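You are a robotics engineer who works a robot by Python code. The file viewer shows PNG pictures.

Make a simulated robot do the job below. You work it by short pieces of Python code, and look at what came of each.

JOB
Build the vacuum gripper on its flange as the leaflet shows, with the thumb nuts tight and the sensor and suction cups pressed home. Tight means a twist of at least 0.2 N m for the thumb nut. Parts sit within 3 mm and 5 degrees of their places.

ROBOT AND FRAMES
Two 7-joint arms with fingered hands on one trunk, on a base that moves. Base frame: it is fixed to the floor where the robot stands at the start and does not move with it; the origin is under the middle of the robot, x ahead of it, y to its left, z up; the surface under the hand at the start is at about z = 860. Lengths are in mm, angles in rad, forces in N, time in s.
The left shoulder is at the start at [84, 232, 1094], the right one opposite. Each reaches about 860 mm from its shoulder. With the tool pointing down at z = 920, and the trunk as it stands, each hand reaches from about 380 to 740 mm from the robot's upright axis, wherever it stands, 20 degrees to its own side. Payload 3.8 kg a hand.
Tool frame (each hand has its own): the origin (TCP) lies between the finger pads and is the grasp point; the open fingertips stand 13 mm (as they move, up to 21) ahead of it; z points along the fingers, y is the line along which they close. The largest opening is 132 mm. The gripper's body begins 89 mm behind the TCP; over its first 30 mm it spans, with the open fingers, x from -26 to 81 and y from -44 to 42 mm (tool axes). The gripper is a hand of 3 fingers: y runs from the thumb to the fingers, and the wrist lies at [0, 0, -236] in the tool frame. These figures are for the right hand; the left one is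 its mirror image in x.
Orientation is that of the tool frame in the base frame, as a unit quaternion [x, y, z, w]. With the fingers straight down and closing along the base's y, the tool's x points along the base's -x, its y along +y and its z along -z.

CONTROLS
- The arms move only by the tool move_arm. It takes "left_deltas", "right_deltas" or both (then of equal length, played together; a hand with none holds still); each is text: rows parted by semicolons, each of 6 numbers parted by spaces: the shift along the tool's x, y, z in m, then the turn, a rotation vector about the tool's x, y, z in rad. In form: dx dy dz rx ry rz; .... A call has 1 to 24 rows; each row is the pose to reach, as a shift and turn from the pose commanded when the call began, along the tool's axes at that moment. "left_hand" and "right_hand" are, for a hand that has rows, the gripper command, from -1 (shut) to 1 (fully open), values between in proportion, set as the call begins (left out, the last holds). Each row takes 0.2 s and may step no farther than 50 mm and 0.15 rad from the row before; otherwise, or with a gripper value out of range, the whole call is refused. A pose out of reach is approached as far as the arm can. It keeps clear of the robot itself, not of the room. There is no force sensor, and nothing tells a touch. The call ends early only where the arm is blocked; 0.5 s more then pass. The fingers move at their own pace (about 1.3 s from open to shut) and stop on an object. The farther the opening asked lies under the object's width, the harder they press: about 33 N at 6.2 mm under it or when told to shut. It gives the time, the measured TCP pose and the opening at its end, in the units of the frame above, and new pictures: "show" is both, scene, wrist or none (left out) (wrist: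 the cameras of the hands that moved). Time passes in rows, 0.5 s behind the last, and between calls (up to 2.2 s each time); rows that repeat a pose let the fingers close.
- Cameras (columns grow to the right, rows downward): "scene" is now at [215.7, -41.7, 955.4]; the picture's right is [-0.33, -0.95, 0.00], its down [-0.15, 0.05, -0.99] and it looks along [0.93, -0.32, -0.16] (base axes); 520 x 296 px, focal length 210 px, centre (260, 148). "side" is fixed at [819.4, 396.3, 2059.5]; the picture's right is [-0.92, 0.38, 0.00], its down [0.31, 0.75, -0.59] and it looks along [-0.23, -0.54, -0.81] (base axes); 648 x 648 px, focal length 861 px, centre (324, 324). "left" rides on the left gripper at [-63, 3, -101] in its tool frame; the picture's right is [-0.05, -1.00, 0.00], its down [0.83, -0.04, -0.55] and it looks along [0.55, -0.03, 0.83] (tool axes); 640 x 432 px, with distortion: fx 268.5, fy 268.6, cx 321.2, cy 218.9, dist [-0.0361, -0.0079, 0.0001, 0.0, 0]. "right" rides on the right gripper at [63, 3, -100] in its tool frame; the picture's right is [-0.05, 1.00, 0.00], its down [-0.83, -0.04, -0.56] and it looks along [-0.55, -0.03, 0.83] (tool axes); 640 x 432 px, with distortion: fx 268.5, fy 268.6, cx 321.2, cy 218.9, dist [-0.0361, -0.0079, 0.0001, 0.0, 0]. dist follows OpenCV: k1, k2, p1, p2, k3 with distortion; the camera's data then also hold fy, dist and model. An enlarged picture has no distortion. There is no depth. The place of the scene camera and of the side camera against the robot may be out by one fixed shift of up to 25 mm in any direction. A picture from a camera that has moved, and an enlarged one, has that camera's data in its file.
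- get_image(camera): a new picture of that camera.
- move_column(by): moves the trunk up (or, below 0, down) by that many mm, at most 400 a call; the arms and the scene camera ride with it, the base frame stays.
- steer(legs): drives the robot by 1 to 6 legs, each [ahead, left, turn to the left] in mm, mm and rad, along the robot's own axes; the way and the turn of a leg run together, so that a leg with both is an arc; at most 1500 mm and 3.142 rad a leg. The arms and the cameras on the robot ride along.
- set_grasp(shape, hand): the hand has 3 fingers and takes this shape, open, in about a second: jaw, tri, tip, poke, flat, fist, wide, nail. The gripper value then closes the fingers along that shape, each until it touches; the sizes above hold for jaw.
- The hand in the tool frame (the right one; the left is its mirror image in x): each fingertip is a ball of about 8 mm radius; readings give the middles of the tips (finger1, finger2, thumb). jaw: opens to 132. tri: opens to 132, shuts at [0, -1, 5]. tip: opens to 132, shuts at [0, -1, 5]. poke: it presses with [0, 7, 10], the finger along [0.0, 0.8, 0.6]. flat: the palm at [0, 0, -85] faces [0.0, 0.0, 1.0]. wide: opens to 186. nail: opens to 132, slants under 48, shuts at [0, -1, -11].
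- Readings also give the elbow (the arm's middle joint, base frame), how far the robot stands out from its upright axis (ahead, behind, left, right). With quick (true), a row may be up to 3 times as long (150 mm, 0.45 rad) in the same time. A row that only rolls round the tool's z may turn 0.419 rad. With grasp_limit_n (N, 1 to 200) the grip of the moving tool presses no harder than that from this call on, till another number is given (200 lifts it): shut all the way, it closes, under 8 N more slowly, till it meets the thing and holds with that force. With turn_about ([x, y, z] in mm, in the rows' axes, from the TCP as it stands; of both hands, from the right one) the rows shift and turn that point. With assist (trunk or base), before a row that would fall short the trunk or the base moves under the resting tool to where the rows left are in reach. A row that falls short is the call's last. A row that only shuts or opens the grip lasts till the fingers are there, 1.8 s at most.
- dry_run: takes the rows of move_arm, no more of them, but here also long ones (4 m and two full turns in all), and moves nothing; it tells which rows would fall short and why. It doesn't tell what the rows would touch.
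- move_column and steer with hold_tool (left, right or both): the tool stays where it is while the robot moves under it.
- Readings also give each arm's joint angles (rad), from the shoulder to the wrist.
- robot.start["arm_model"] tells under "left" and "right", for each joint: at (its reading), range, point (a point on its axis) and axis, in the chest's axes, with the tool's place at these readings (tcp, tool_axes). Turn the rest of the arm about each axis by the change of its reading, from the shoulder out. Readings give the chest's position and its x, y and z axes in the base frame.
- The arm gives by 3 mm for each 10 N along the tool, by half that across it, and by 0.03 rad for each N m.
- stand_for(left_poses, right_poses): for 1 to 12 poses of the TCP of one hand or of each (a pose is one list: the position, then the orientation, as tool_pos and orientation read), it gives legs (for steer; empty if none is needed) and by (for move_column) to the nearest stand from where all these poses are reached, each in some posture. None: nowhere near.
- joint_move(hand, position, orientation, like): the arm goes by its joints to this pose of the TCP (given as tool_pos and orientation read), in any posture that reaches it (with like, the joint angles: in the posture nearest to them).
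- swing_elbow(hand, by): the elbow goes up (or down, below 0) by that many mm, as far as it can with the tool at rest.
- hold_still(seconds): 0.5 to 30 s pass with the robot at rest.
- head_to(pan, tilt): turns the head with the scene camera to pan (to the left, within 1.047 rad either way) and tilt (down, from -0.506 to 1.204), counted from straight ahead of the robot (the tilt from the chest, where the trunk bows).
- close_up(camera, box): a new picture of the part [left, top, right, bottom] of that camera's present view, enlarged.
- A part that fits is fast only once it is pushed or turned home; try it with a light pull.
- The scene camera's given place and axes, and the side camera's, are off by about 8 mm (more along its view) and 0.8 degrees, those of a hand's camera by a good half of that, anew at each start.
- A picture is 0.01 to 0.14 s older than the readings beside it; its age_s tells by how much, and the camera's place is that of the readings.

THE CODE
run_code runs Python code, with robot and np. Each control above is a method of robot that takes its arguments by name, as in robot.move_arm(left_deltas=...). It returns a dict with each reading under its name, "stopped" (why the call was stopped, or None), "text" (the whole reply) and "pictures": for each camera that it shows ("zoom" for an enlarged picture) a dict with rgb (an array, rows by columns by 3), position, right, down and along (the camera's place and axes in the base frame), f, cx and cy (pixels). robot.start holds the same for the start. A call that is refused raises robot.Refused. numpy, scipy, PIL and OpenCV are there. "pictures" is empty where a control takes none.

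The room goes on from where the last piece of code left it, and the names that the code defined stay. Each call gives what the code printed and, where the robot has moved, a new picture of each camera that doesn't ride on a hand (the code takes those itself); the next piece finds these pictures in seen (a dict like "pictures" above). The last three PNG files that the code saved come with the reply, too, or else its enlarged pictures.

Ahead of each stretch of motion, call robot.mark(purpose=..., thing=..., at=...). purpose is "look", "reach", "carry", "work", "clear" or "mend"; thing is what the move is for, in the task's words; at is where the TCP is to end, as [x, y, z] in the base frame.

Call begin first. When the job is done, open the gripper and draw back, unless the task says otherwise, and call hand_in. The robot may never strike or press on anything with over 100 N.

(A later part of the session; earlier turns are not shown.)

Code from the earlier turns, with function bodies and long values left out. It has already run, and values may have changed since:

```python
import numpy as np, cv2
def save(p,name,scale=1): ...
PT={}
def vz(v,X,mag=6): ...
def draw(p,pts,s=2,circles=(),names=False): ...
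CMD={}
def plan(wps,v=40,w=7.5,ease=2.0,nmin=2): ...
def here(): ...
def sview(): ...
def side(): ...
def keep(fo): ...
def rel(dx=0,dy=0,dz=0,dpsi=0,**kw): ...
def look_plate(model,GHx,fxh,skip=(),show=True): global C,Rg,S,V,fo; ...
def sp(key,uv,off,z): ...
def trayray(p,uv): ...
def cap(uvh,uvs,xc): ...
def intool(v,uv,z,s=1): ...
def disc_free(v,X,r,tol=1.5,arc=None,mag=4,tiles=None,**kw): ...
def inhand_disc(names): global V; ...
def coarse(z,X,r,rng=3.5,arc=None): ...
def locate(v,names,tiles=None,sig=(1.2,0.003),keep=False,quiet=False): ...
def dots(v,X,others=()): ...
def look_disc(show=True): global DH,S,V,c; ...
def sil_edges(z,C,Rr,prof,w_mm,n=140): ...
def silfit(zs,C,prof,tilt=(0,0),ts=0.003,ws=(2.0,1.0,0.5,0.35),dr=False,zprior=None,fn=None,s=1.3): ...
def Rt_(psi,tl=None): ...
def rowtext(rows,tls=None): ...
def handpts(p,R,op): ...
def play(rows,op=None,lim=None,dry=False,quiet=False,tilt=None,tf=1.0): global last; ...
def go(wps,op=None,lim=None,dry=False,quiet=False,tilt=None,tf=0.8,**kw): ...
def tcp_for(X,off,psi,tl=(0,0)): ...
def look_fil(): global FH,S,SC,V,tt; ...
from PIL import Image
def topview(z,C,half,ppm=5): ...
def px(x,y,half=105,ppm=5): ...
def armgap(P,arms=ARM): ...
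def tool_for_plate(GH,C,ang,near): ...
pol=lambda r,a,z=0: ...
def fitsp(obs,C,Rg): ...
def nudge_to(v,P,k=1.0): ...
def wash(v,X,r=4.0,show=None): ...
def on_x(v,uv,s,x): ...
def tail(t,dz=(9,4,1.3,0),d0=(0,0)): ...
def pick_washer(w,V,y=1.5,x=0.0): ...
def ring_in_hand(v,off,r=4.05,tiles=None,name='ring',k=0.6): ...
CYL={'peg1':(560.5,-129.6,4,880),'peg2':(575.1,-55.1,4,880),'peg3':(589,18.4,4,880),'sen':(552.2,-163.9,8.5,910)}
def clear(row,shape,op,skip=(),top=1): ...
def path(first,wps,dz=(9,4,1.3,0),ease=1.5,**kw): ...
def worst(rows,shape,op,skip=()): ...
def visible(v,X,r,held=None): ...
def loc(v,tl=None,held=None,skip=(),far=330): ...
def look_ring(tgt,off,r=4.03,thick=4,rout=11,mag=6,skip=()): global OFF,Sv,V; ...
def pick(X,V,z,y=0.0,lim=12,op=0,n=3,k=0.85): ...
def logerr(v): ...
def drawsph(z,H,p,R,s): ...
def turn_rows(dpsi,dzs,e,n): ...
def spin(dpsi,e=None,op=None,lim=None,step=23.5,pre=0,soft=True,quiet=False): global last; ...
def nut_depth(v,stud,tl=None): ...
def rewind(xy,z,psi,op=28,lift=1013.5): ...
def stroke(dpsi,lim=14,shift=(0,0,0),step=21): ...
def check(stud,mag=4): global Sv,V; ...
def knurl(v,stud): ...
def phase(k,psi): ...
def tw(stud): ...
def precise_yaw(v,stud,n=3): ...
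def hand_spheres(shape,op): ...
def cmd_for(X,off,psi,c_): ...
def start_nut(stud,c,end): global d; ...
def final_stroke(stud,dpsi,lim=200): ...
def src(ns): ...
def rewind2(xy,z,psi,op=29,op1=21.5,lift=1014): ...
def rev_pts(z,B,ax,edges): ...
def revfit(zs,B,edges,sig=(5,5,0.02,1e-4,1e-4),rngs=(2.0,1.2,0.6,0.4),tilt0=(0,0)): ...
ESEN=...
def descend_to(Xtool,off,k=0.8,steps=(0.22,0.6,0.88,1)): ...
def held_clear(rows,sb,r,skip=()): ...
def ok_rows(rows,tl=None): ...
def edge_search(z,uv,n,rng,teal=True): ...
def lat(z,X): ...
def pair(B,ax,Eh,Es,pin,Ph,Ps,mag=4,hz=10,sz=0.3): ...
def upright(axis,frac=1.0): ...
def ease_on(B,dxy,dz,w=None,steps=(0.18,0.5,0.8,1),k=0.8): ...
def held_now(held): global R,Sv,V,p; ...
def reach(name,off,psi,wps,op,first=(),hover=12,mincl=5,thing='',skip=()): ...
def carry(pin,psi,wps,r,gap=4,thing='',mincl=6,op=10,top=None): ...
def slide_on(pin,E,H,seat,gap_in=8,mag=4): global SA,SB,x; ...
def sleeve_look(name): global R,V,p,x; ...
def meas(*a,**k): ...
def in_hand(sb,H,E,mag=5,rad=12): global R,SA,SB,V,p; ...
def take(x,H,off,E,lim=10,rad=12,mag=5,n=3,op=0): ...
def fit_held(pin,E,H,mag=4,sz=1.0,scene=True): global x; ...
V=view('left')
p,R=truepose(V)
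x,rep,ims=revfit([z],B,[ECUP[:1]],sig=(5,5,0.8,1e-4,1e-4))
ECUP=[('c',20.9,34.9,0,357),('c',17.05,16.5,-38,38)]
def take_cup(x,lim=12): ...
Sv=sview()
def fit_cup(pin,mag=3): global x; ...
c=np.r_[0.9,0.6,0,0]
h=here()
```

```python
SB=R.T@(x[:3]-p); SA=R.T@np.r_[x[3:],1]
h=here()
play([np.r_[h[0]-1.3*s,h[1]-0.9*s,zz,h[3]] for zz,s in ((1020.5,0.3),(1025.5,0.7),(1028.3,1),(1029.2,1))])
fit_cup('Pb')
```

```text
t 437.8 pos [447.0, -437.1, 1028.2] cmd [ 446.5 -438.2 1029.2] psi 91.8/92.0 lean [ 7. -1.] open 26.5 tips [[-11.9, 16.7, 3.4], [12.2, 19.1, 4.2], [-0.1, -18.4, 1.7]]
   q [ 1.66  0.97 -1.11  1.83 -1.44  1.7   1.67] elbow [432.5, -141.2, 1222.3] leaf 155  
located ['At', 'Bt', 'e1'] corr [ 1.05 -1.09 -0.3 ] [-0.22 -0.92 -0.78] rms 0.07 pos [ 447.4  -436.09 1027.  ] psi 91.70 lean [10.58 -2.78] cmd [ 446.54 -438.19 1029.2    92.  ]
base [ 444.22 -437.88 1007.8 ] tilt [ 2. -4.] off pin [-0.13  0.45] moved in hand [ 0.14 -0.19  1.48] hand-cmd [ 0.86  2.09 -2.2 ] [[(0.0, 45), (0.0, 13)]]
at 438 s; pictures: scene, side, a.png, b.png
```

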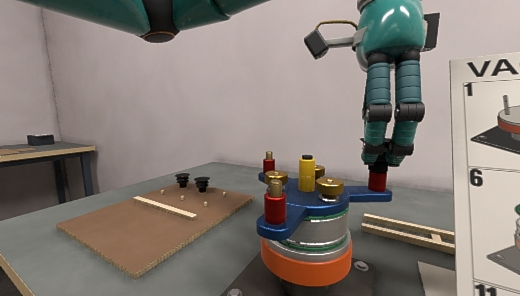

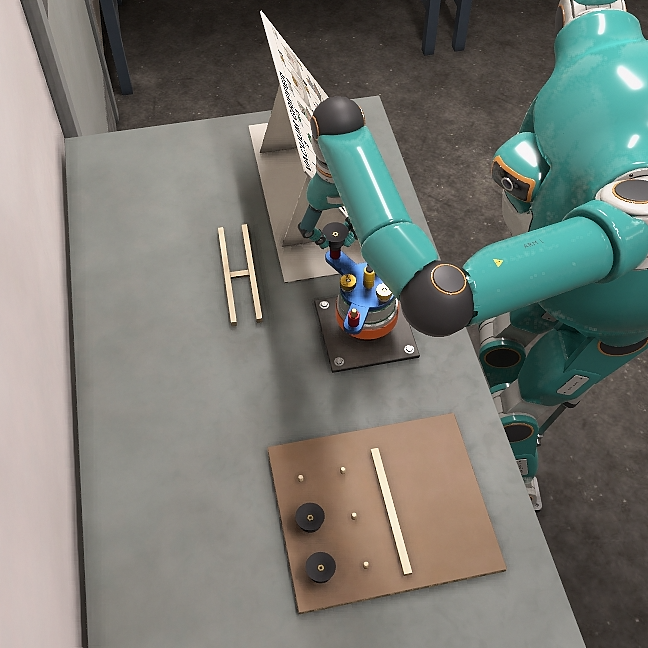

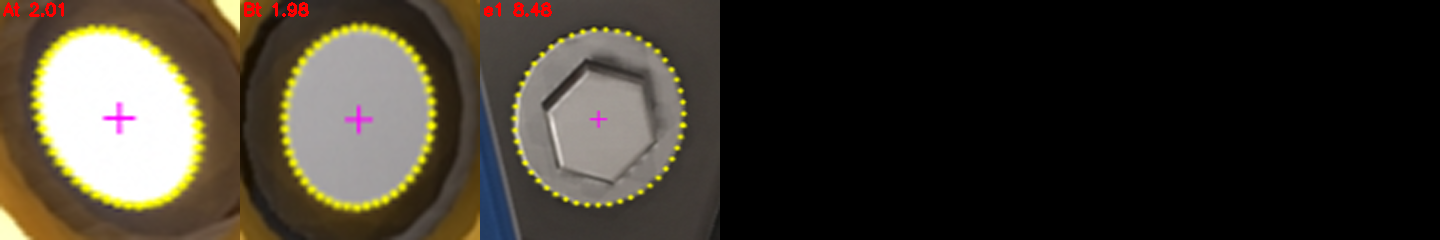

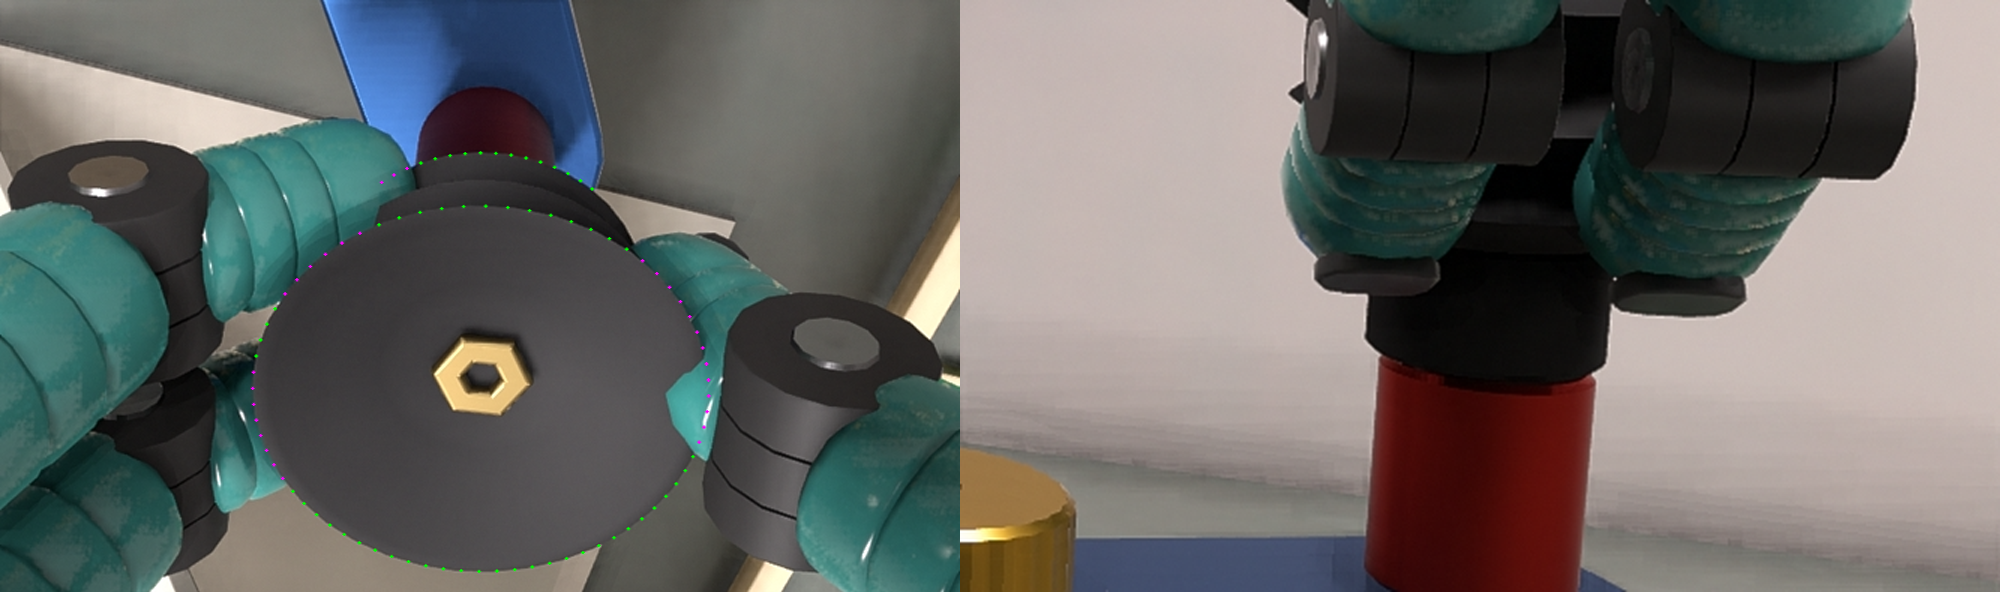

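```python
CYL['cB']=(PT['Pb'][0],PT['Pb'][1],21,1042.7)
h=here()
robot.mark(purpose='clear',thing='suction cup',at=[447.,-438.,1058.])
play([np.r_[447,-438,1027.5,92]]*2+[np.r_[447,-438,zz,92] for zz in (1033,1047,1058)],op=50,tilt=(0,0),quiet=True)
held_now(None); z=vz(V,PT['Pb']+[0,0,12],3); x,rep,ims=revfit([z],np.r_[PT['Pb'][:2],1007.6],[ECUP],sig=(3,3,2.0,0.05,0.05)); print('cup B',x,x[3:]*1000,rep)
save(np.hstack([ims[0][:592],draw(vz(Sv,PT['Pb']+[0,0,2],6),[],2)[:592]]),'c.png')
PT['senT']=np.r_[PT['P0'][:2],1025.6]
t=cmd_for(PT['senT'],[1.6,4.0,-5.6],100,np.array([-1.8,0.6,0.3]))
rows=np.vstack([plan([np.r_[438,-412,1062,95],np.r_[t[:2]+[1,-4],1048,99.5],t+[0,0,16,0]],v=25,ease=1.5),tail(t+[0,0,13,0],(0.8,0))])
print(rows.round(0).tolist(),worst(rows,'jaw',45,skip=('P0',)),worst(rows[3:],'jaw',26,skip=('P0',)),clear(t,'jaw',26,skip=('P0',),top=3)); ok_rows(rows)
```

```text
located ['At', 'Bt', 'e1'] corr [ 0.87 -0.5  -0.85] [-0.21  0.37 -0.93] rms 0.10 pos [ 447.84 -436.86 1058.9 ] psi 91.62 lean [2.41 0.62] cmd [ 447. -438. 1058.   92.]
cup B [ 444.19 -438.23 1007.61    0.      0.  ] [1.17 1.37] [[(-0.0, 70), (0.01, 15)]]
[[445.0, -432.0, 1060.0, 93.0], [439.0, -414.0, 1062.0, 95.0], [432.0, -395.0, 1060.0, 97.0], [427.0, -377.0, 1055.0, 98.0], [423.0, -364.0, 1042.0, 100.0], [423.0, -363.0, 1036.0, 100.0], [423.0, -363.0, 1033.0, 100.0], [423.0, -363.0, 1033.0, 100.0]] (10.3, 'cB') (16.2, 'At') [(3.2, 'At'), (3.7, 'Bt'), (9.8, 'Ct')]
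8 rows: every row is in reach | leaf 36
at 439 s; pictures: scene, side, a.png, c.png
```

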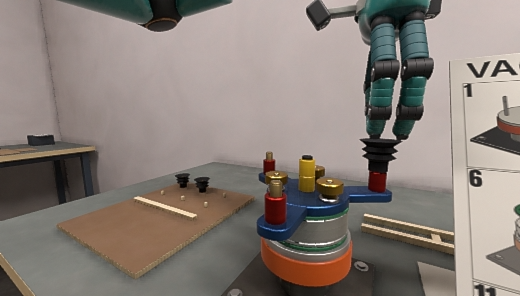

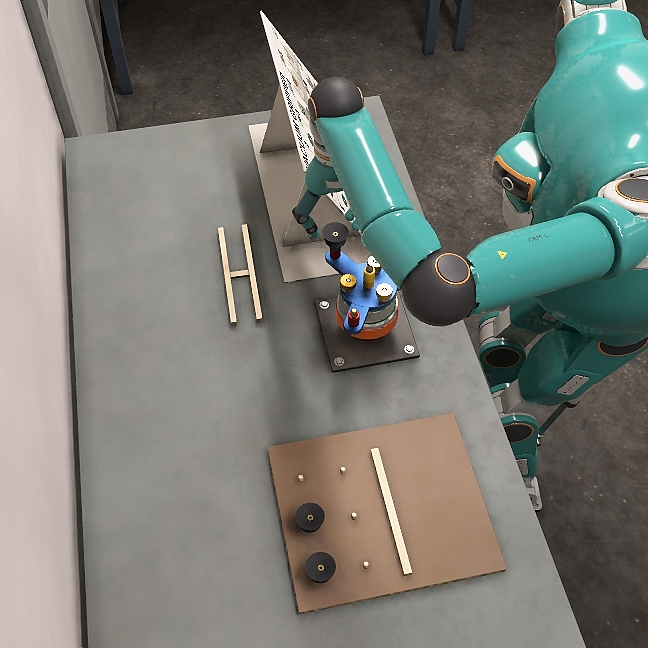

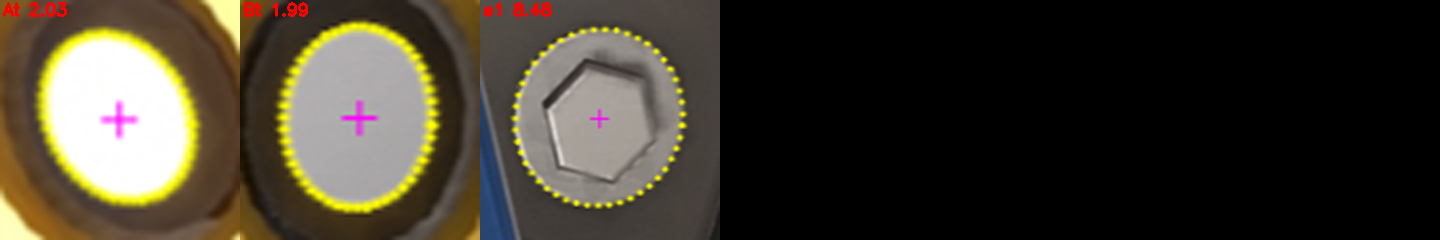

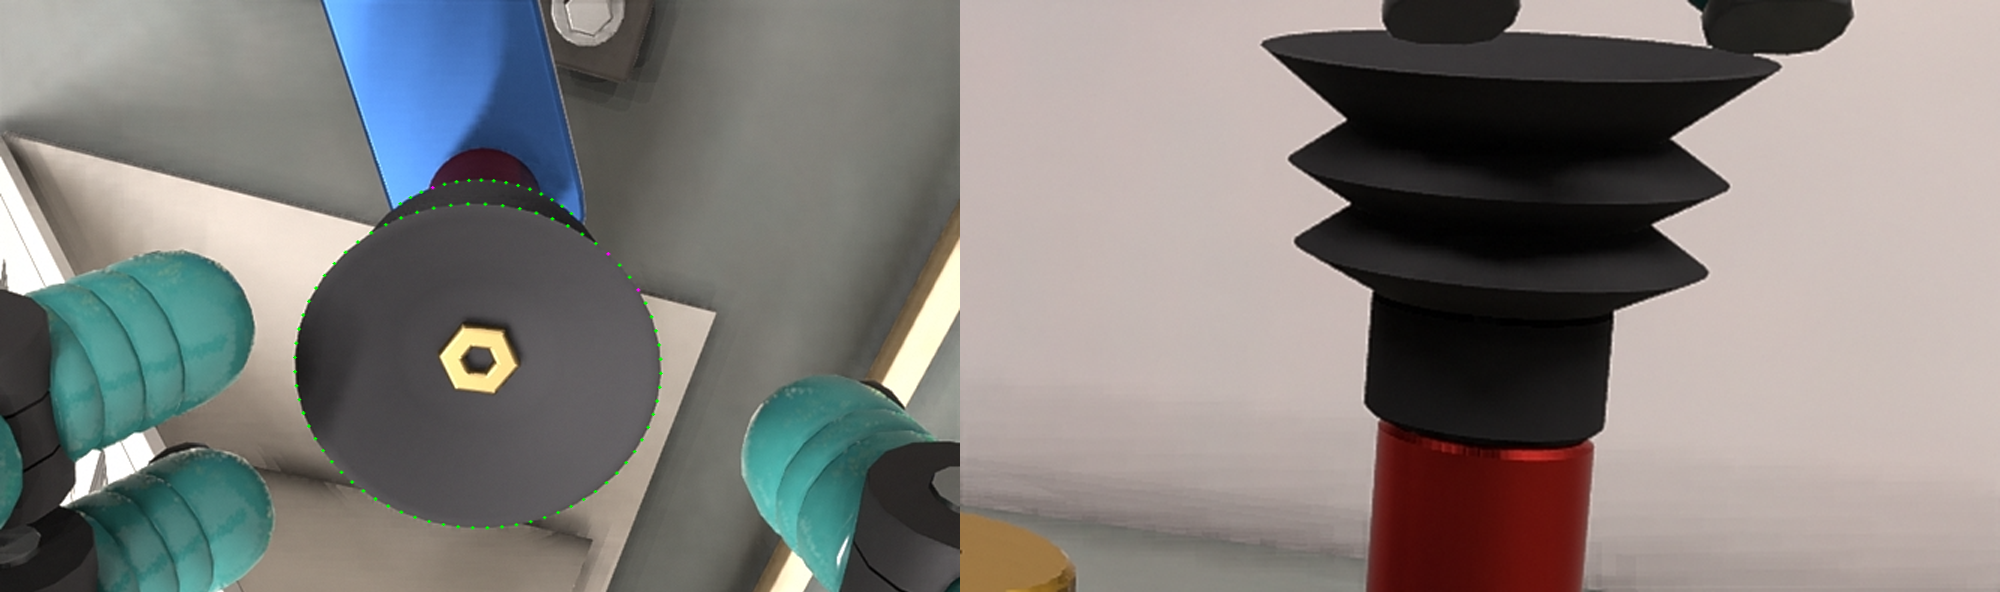

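```python
robot.mark(purpose='mend',thing='sensor',at=[float(v) for v in t[:3].round()])
play(rows[:-1],op=26)
held_now(None); foot=np.r_[PT['P0'][:2],985.5]
z=vz(V,foot+[0,0,18],5); x,rep,ims=revfit([z],foot,[ESEN],sig=(1,1,3,0.03,0.03)); print('before',x,x[3:]*1000,rep); x_free=x.copy()
descend_to(R.T@(x[:3]+[0,0,40]-p),[1.6,3.9,-5.6],k=0.8)
play([here()]*3,op=0,lim=20)
def fit_sen():
    global x
    held_now([2,4,12,14]); z=vz(V,foot+[0,0,15],4); x,rep,ims=revfit([z],foot,[ESEN],sig=(1,1,3,0.03,0.03)); print('base',x[:3],'tilt',(x[3:]*1000).round(0),'base in tool',R.T@(x[:3]-p),'hand-cmd',p-CMD['p'])
    zs=vz(Sv,foot+[0,0,12],6); save(np.hstack([ims[0][:592],draw(zs,[],2)[:592]]),'b.png')
fit_sen()
```

```text
t 441.0 pos [422.2, -364.1, 1034.6] cmd [ 422.5 -362.7 1033.5] psi 99.7/100.0 lean [1. 2.] open 26.4 tips [[-11.7, 20.9, 5.3], [12.4, 20.7, 5.5], [0.1, -22.6, 3.8]]
   q [ 1.59  1.21 -1.05  2.07 -1.36  1.69  1.82] elbow [414.4, -66.5, 1229.9] leaf 206  
located ['Ct', 'e3'] corr [ 0.41 -0.62 -0.14] [-1.05 -0.1   0.22] rms 0.07 pos [ 422.1  -361.07 1033.3 ] psi 99.66 lean [1.59 1.68] cmd [ 422.52 -362.71 1033.5   100.  ]
before [ 418.34 -362.69  985.11   -0.      0.  ] [-0.78  3.39] [[(0.03, 21), (0.02, 32), (0.0, 32), (-0.01, 21), (0.03, 12), (-0.01, 12), (-0.05, 18)]]
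t 444.0 pos [422.0, -363.0, 1021.1] cmd [ 422.4 -362.2 1019.7] psi 99.9/100.0 lean [ 0. -0.] open 10.5 tips [[-11.3, 12.1, 4.4], [11.6, 11.5, 4.9], [-0.5, -10.9, 2.9]]
   q [ 1.58  1.21 -1.09  2.08 -1.39  1.65  1.82] elbow [413.3, -63.1, 1230.7] leaf 196  
located ['Ct', 'e3'] corr [-0.23 -0.1  -0.57] [-0.93 -2.31 -0.37] rms 0.18 pos [ 422.53 -360.85 1019.41] psi 99.77 lean [1.08 0.4 ] cmd [ 422.36 -362.23 1019.71  100.  ]
base [ 418.48 -362.78  984.88] tilt [-1.  1.] base in tool [ 1.22  4.35 34.52] hand-cmd [ 0.17  1.38 -0.3 ]
at 444 s; pictures: scene, side, a.png, b.png
```

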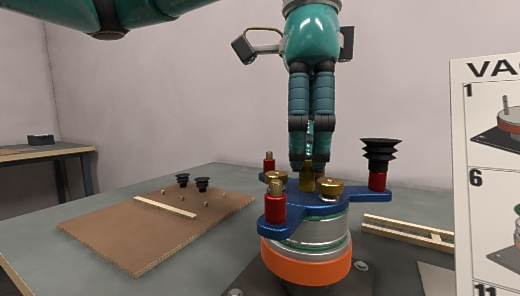

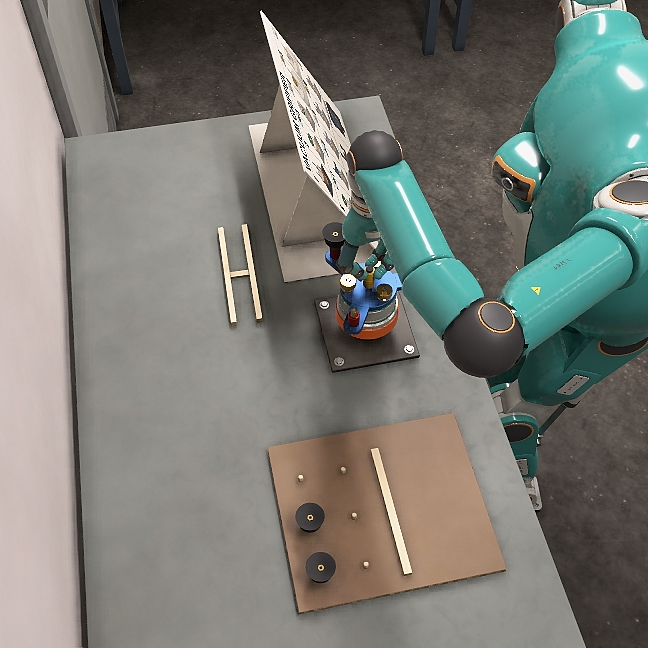

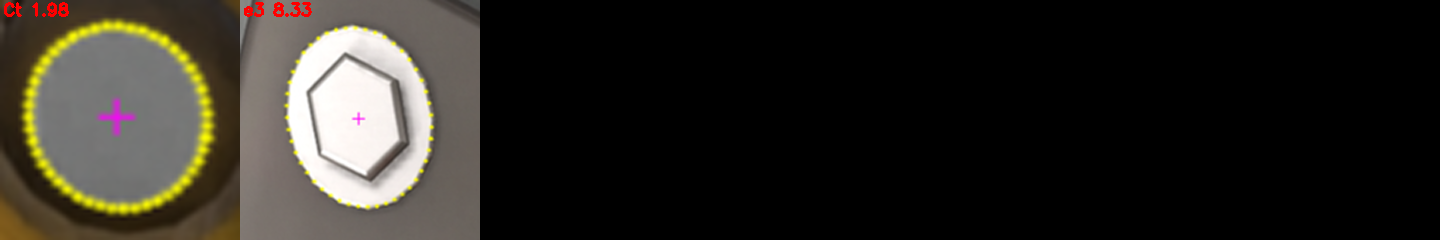

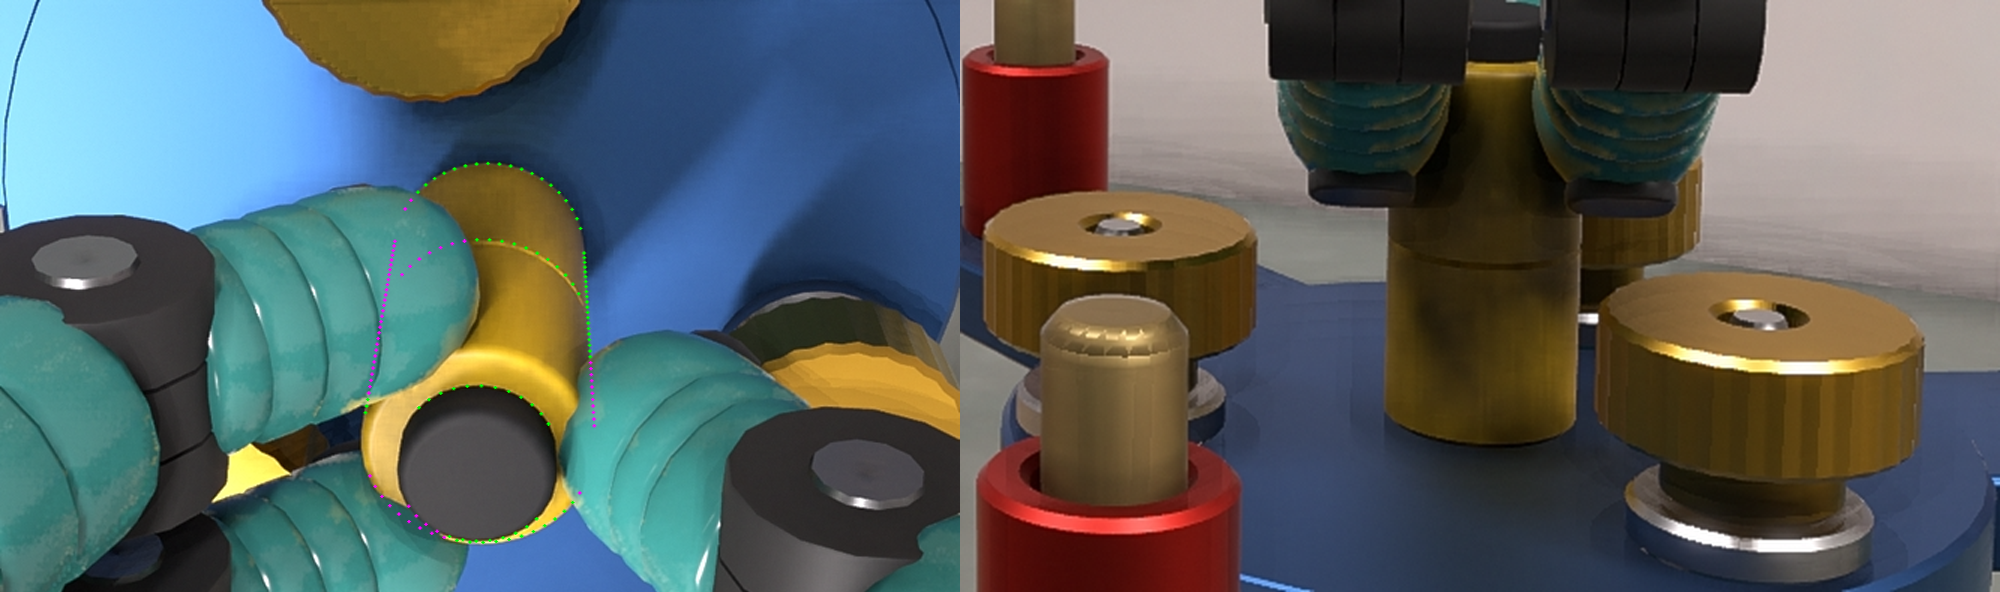

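```python
h=here()
play([h+[1.0*s,-1.5*s,3.2*s,0] for s in (0.5,0.9,1)])
fit_sen()
```

```text
t 445.1 pos [422.3, -364.7, 1026.2] cmd [ 423.4 -363.7 1022.9] psi 99.8/100.0 lean [ 0. -0.] open 10.5 tips [[-12.3, 11.4, 4.5], [11.6, 11.5, 4.9], [-0.5, -10.9, 2.9]]
   q [ 1.59  1.21 -1.09  2.07 -1.38  1.66  1.82] elbow [414.3, -66.8, 1233.1] leaf 198  
located ['Ct', 'e3'] corr [-0.39 -1.64  0.38] [ 0.36 -1.35 -0.29] rms 0.14 pos [ 422.88 -362.11 1023.74] psi 99.71 lean [1.76 0.72] cmd [ 423.36 -363.73 1022.91  100.  ]
base [ 418.87 -363.2   989.45] tilt [-22.  50.] base in tool [ 0.41  4.21 34.29] hand-cmd [-0.48  1.62  0.83]
at 445 s; pictures: scene, side, a.png, b.png
```

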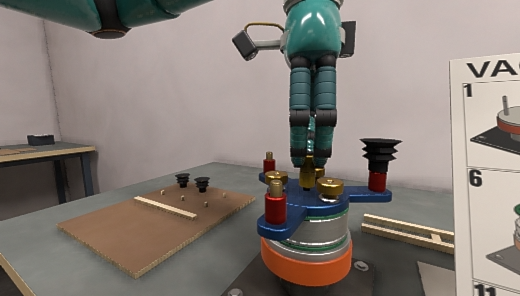

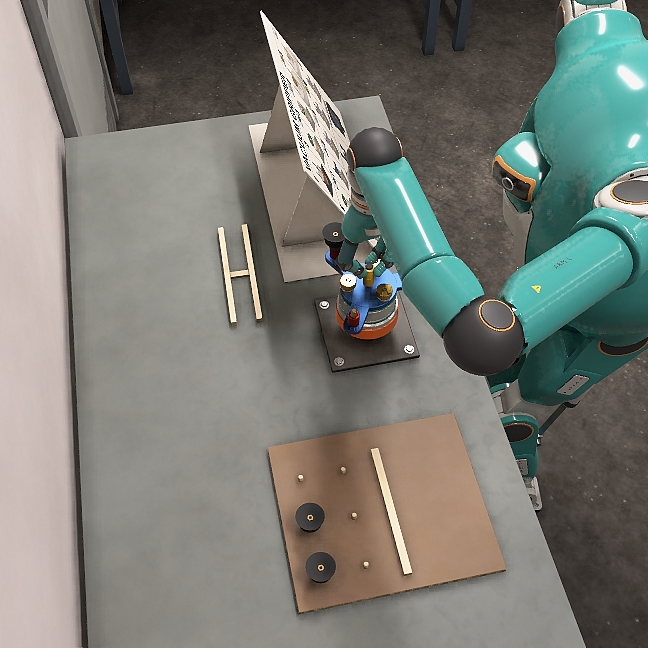

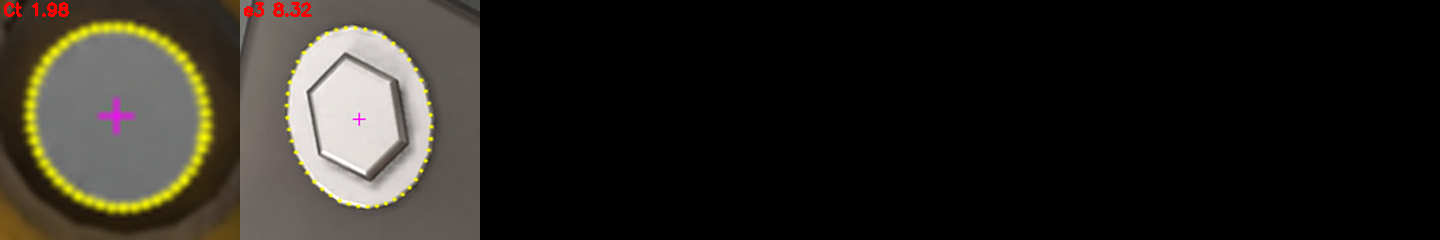

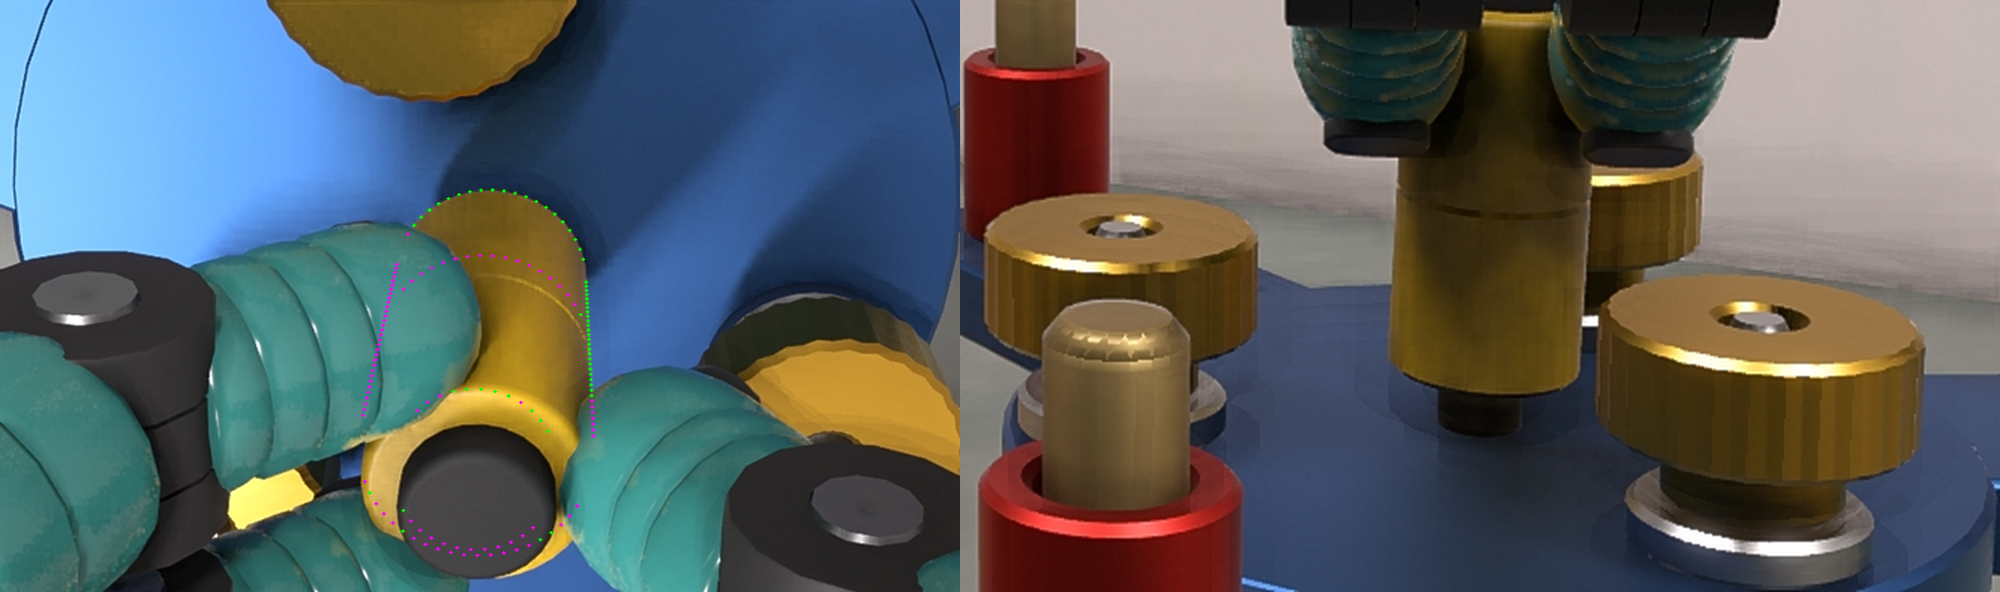

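```python
robot.mark(purpose='mend',thing='sensor',at=[422.,-362.,1018.])
play([np.r_[422.36,-362.3,zz,100] for zz in (1021.5,1018.5,1015,1012,1010.5)],op=0,lim=26)
fit_sen()
```

```text
t 446.1 pos [419.5, -363.4, 1019.0] cmd [ 422.4 -362.3 1010.5] psi 99.8/100.0 lean [-4. -2.] open 9.4 tips [[-13.0, 9.5, 3.8], [12.0, 9.9, 4.0], [0.2, -9.1, 1.8]]
   q [ 1.57  1.21 -1.09  2.08 -1.39  1.64  1.82] elbow [417.1, -67.5, 1227.2] leaf 197  
located ['Ct', 'e3'] corr [ 0.23 -0.07 -0.69] [-1.51 -1.6  -0.09] rms 0.14 pos [ 420.95 -360.89 1018.78] psi 99.75 lean [-1.64 -3.67] cmd [ 422.36 -362.3  1010.5   100.  ]
base [ 419.05 -362.6   985.74] tilt [-74.  -3.] base in tool [ 1.25  2.09 33.05] hand-cmd [-1.41  1.41  8.28]
at 446 s; pictures: scene, side, a.png, b.png
```

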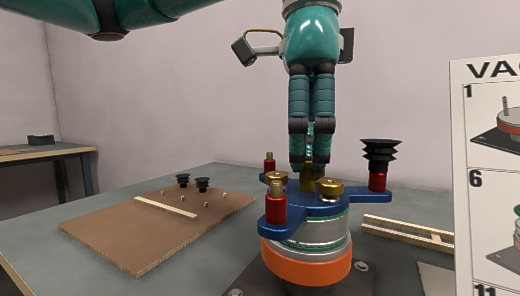

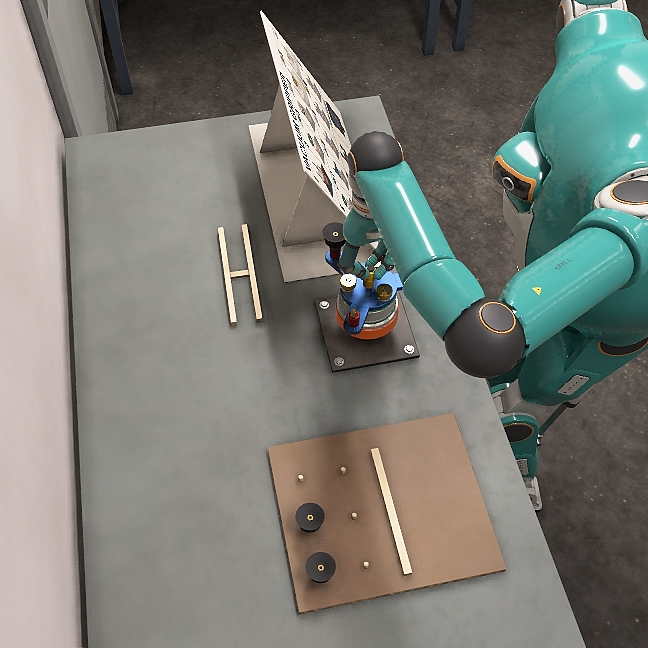

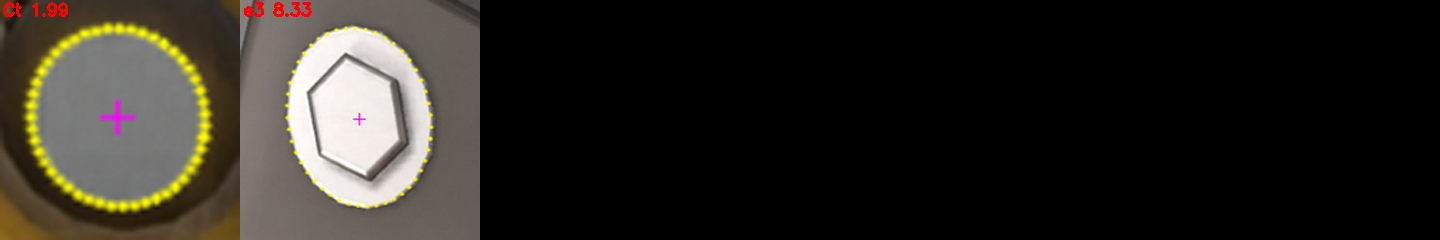

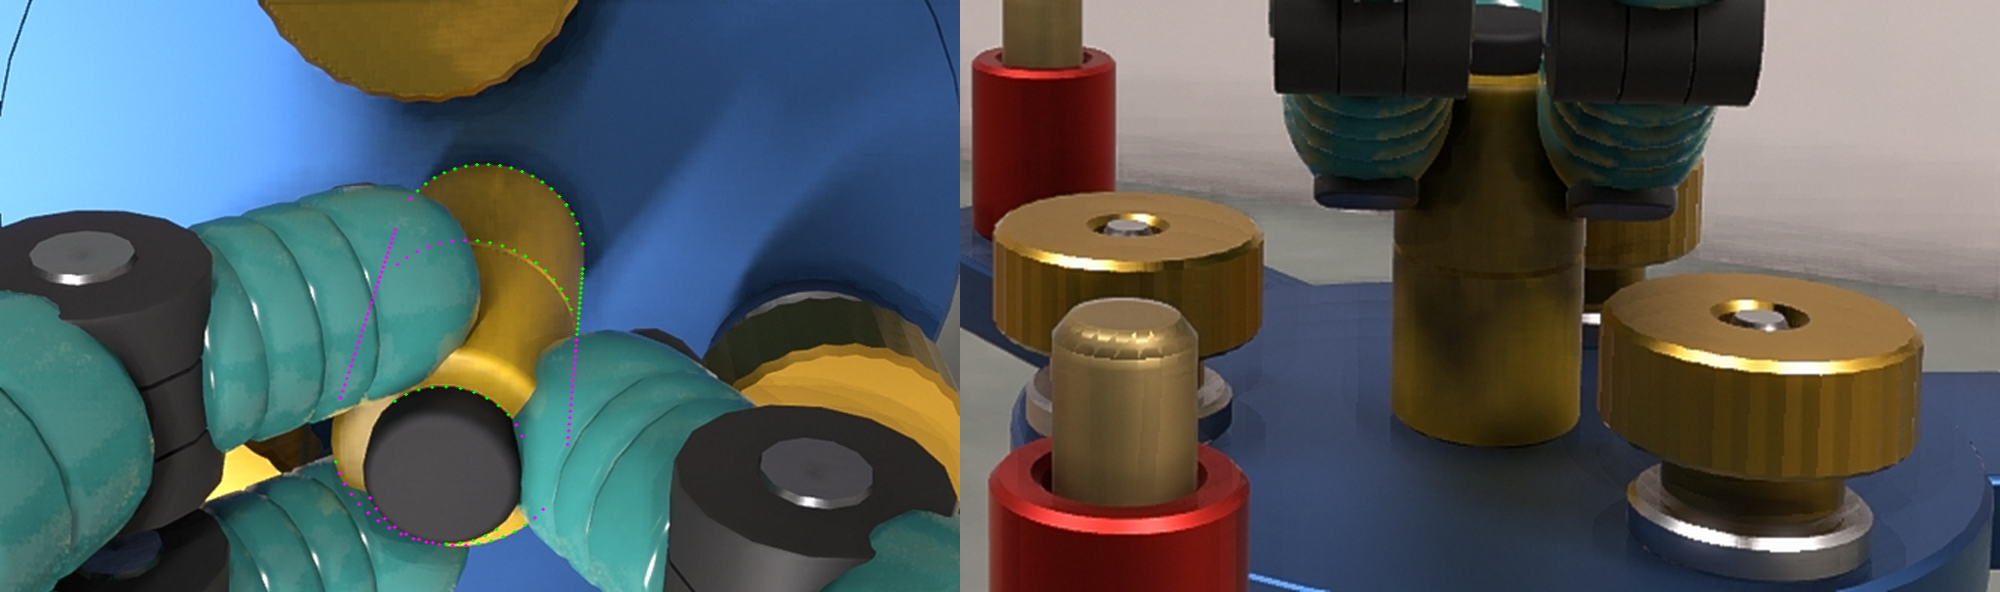

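```python
h=here()
play([h+[3.2*s,0.2*s,0,0] for s in (0.35,0.75,1)])
fit_sen()
```

```text
t 446.9 pos [421.9, -362.7, 1019.6] cmd [ 425.6 -362.1 1010.5] psi 99.7/100.0 lean [-12.  -5.] open 9.5 tips [[-13.0, 9.5, 3.8], [12.0, 9.9, 4.0], [0.2, -9.1, 1.8]]
   q [ 1.57  1.21 -1.09  2.07 -1.38  1.64  1.8 ] elbow [413.4, -66.7, 1227.9] leaf 196  
located ['Ct', 'e3'] corr [ 0.05 -0.85 -0.76] [-2.6  -1.25  0.38] rms 0.17 pos [ 421.62 -360.8  1018.61] psi 99.64 lean [-7.84 -4.63] cmd [ 425.56 -362.1  1010.5   100.  ]
base [ 418.86 -362.6   985.52] tilt [-53.  -2.] base in tool [ 1.21  2.75 33.13] hand-cmd [-3.94  1.3   8.11]
at 447 s; pictures: scene, side, a.png, b.png
```

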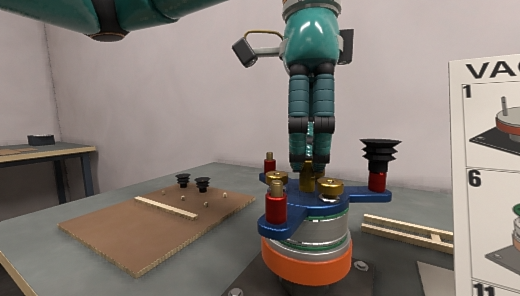

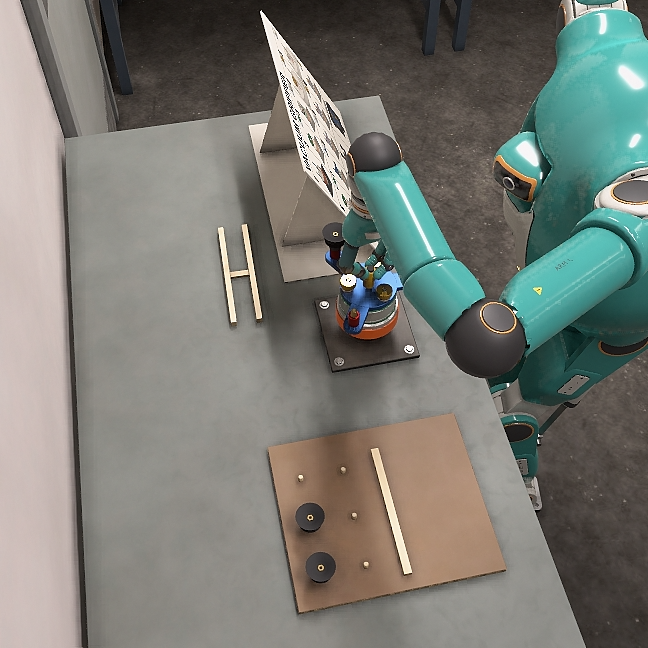

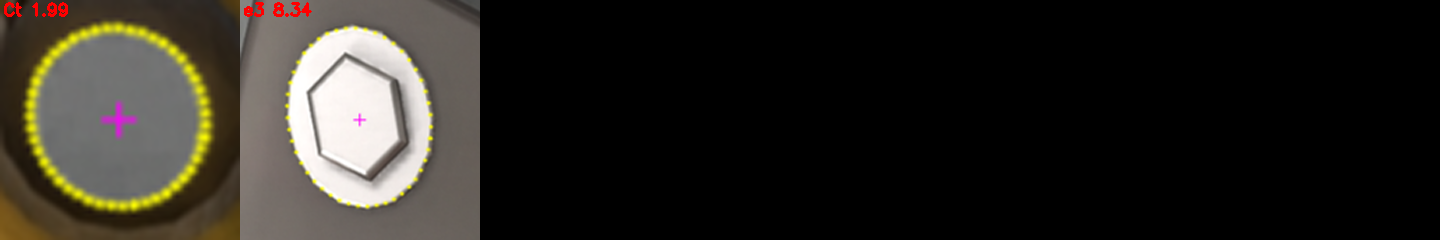

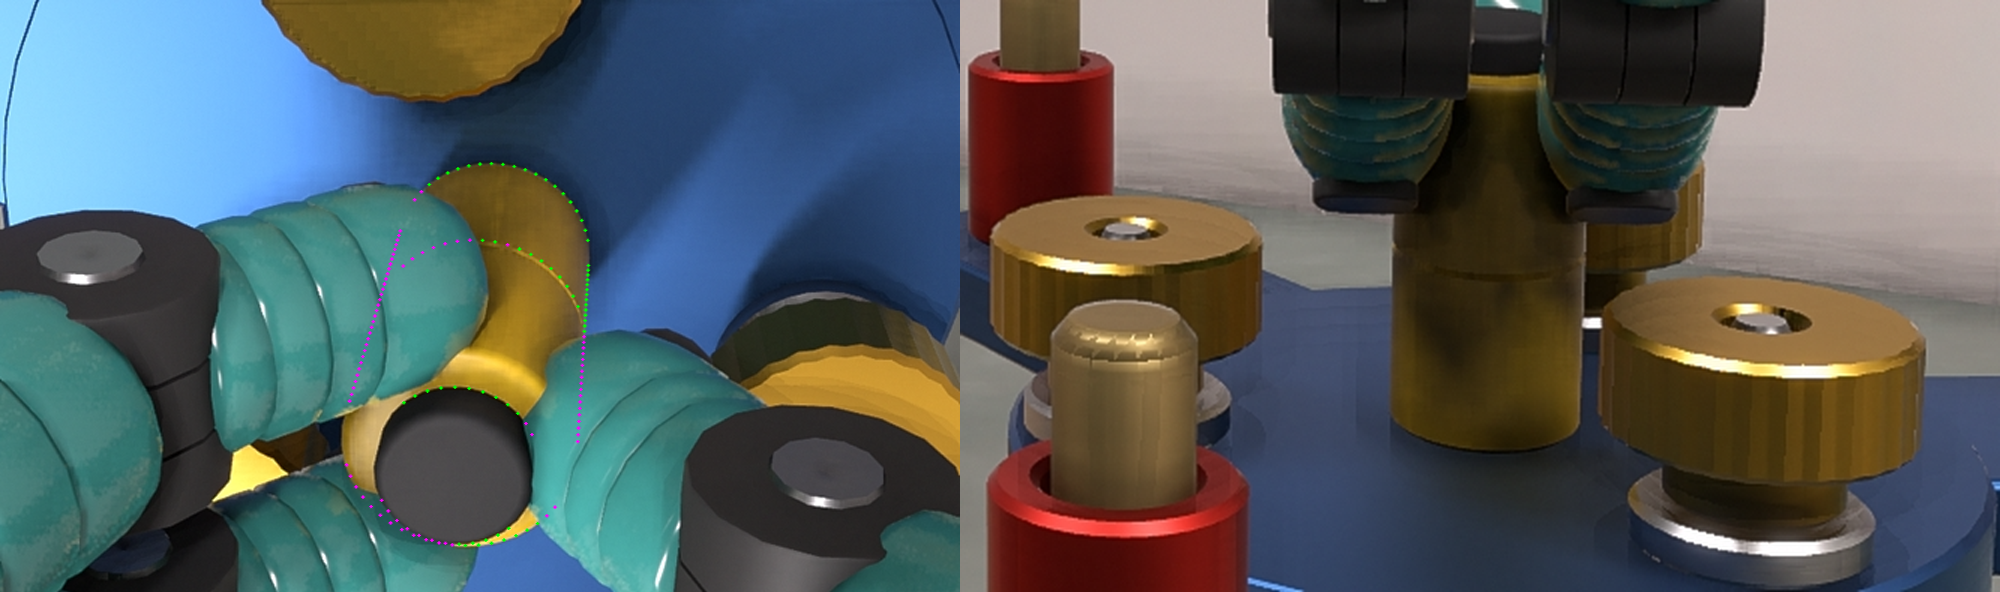

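```python
h=here()
play([h+[-1.2*s,0,0,0] for s in (0.35,0.75,1)],tilt=(-0.002,0.052),tf=1.0)
fit_sen()
```

```text
t 447.7 pos [422.3, -362.7, 1018.2] cmd [ 424.4 -362.1 1010.5] psi 99.8/100.0 lean [-59.  -5.] open 9.5 tips [[-13.0, 9.5, 3.8], [12.0, 9.9, 4.0], [-0.4, -8.0, 2.0]]
   q [ 1.56  1.21 -1.08  2.03 -1.34  1.65  1.77] elbow [416.6, -62.6, 1224.0] leaf 193  
located ['Ct', 'e3'] corr [ 0.78  0.36 -0.4 ] [-0.55 -0.81 -0.25] rms 0.06 pos [ 422.18 -360.95 1017.3 ] psi 99.69 lean [-56.15  -3.47] cmd [ 424.36 -362.1  1010.5   100.  ]
base [ 418.39 -362.71  984.76] tilt [-30.  -1.] base in tool [ 1.29  2.21 32.71] hand-cmd [-2.18  1.15  6.8 ]
at 448 s; pictures: scene, side, a.png, b.png
```

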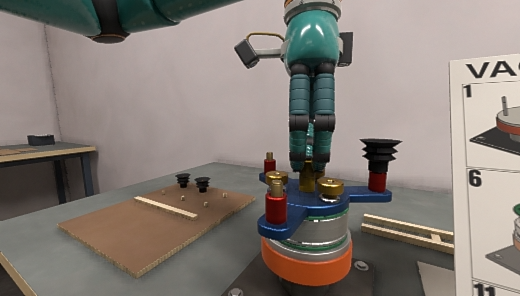

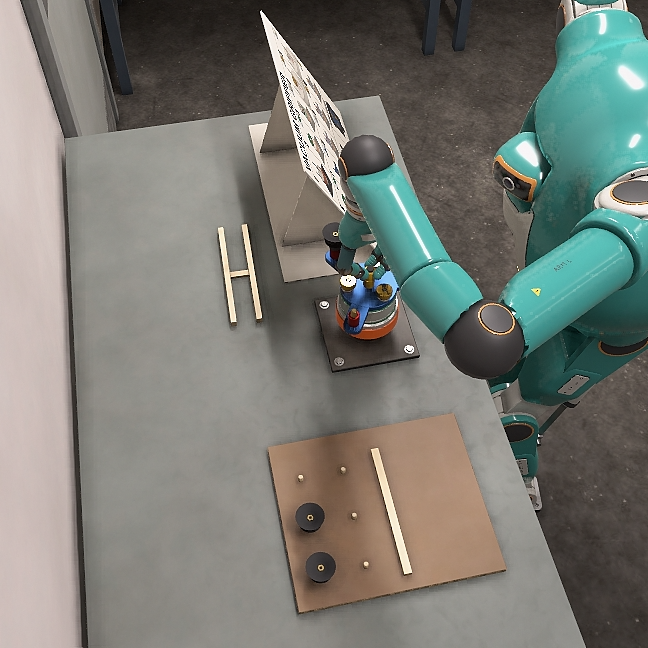

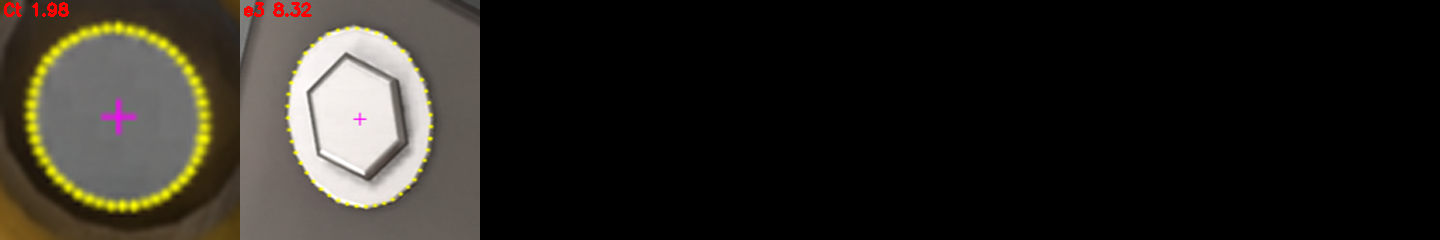

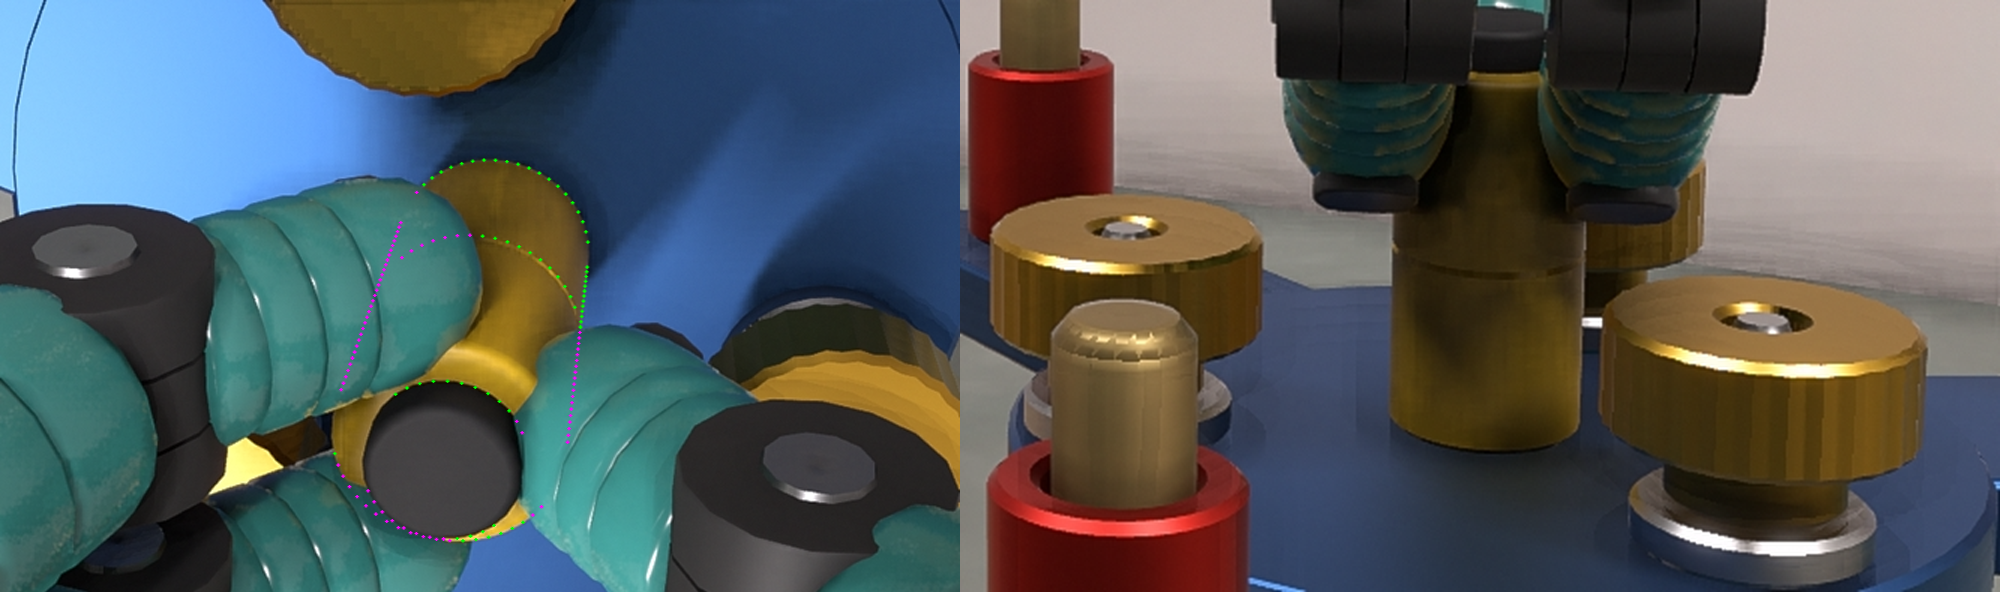

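```python
play([np.r_[423.2,-362.2,1016,100],np.r_[422.4,-362.3,1019.3,100]],op=19,tilt=(0,0),tf=1.0)
fit_sen(); zA=x[2]; imA=np.array(Image.open('b.png'))
play([here()]*2,op=0,lim=8,quiet=True)
h=here(); play([h+[0,0,0.9,0],h+[0,0,1.5,0]])
fit_sen(); save(np.vstack([imA,np.array(Image.open('b.png'))]),'b.png')
```

```text
t 449.2 pos [420.5, -361.5, 1021.8] cmd [ 422.4 -362.3 1019.3] psi 99.7/100.0 lean [-4.  1.] open 19.8 tips [[-11.8, 18.0, 4.8], [12.2, 17.7, 4.8], [0.6, -18.4, 4.3]]
   q [ 1.58  1.21 -1.08  2.08 -1.38  1.65  1.81] elbow [413.4, -63.6, 1228.3] leaf 197  
located ['Ct', 'e3'] corr [ 0.32 -1.36 -0.48] [-2.08 -1.53  0.16] rms 0.15 pos [ 421.95 -359.81 1019.6 ] psi 99.60 lean [-1.92 -1.19] cmd [ 422.4 -362.3 1019.3  100. ]
base [ 418.47 -362.54  985.8 ] tilt [-2.  4.] base in tool [ 2.09  3.81 33.8 ] hand-cmd [-0.45  2.49  0.3 ]
t 451.2 pos [420.3, -361.8, 1021.7] cmd [ 422.4 -362.3 1020.8] psi 99.7/100.0 lean [-6.  2.] open 8.6 tips [[-12.0, 11.8, 4.9], [11.8, 12.4, 4.9], [0.3, -13.3, 4.4]]
   q [ 1.58  1.21 -1.08  2.08 -1.38  1.65  1.81] elbow [417.4, -66.5, 1228.8] leaf 196  
located ['Ct', 'e3'] corr [ 0.36 -1.34 -0.53] [-2.18 -1.56  0.17] rms 0.16 pos [ 421.8  -360.15 1019.45] psi 99.57 lean [-3.54  0.1 ] cmd [ 422.4 -362.3 1020.8  100. ]
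base [ 418.49 -362.59  985.56] tilt [-1.  1.] base in tool [ 1.88  3.55 33.9 ] hand-cmd [-0.6   2.15 -1.35]
at 451 s; pictures: scene, side, a.png, b.png
```

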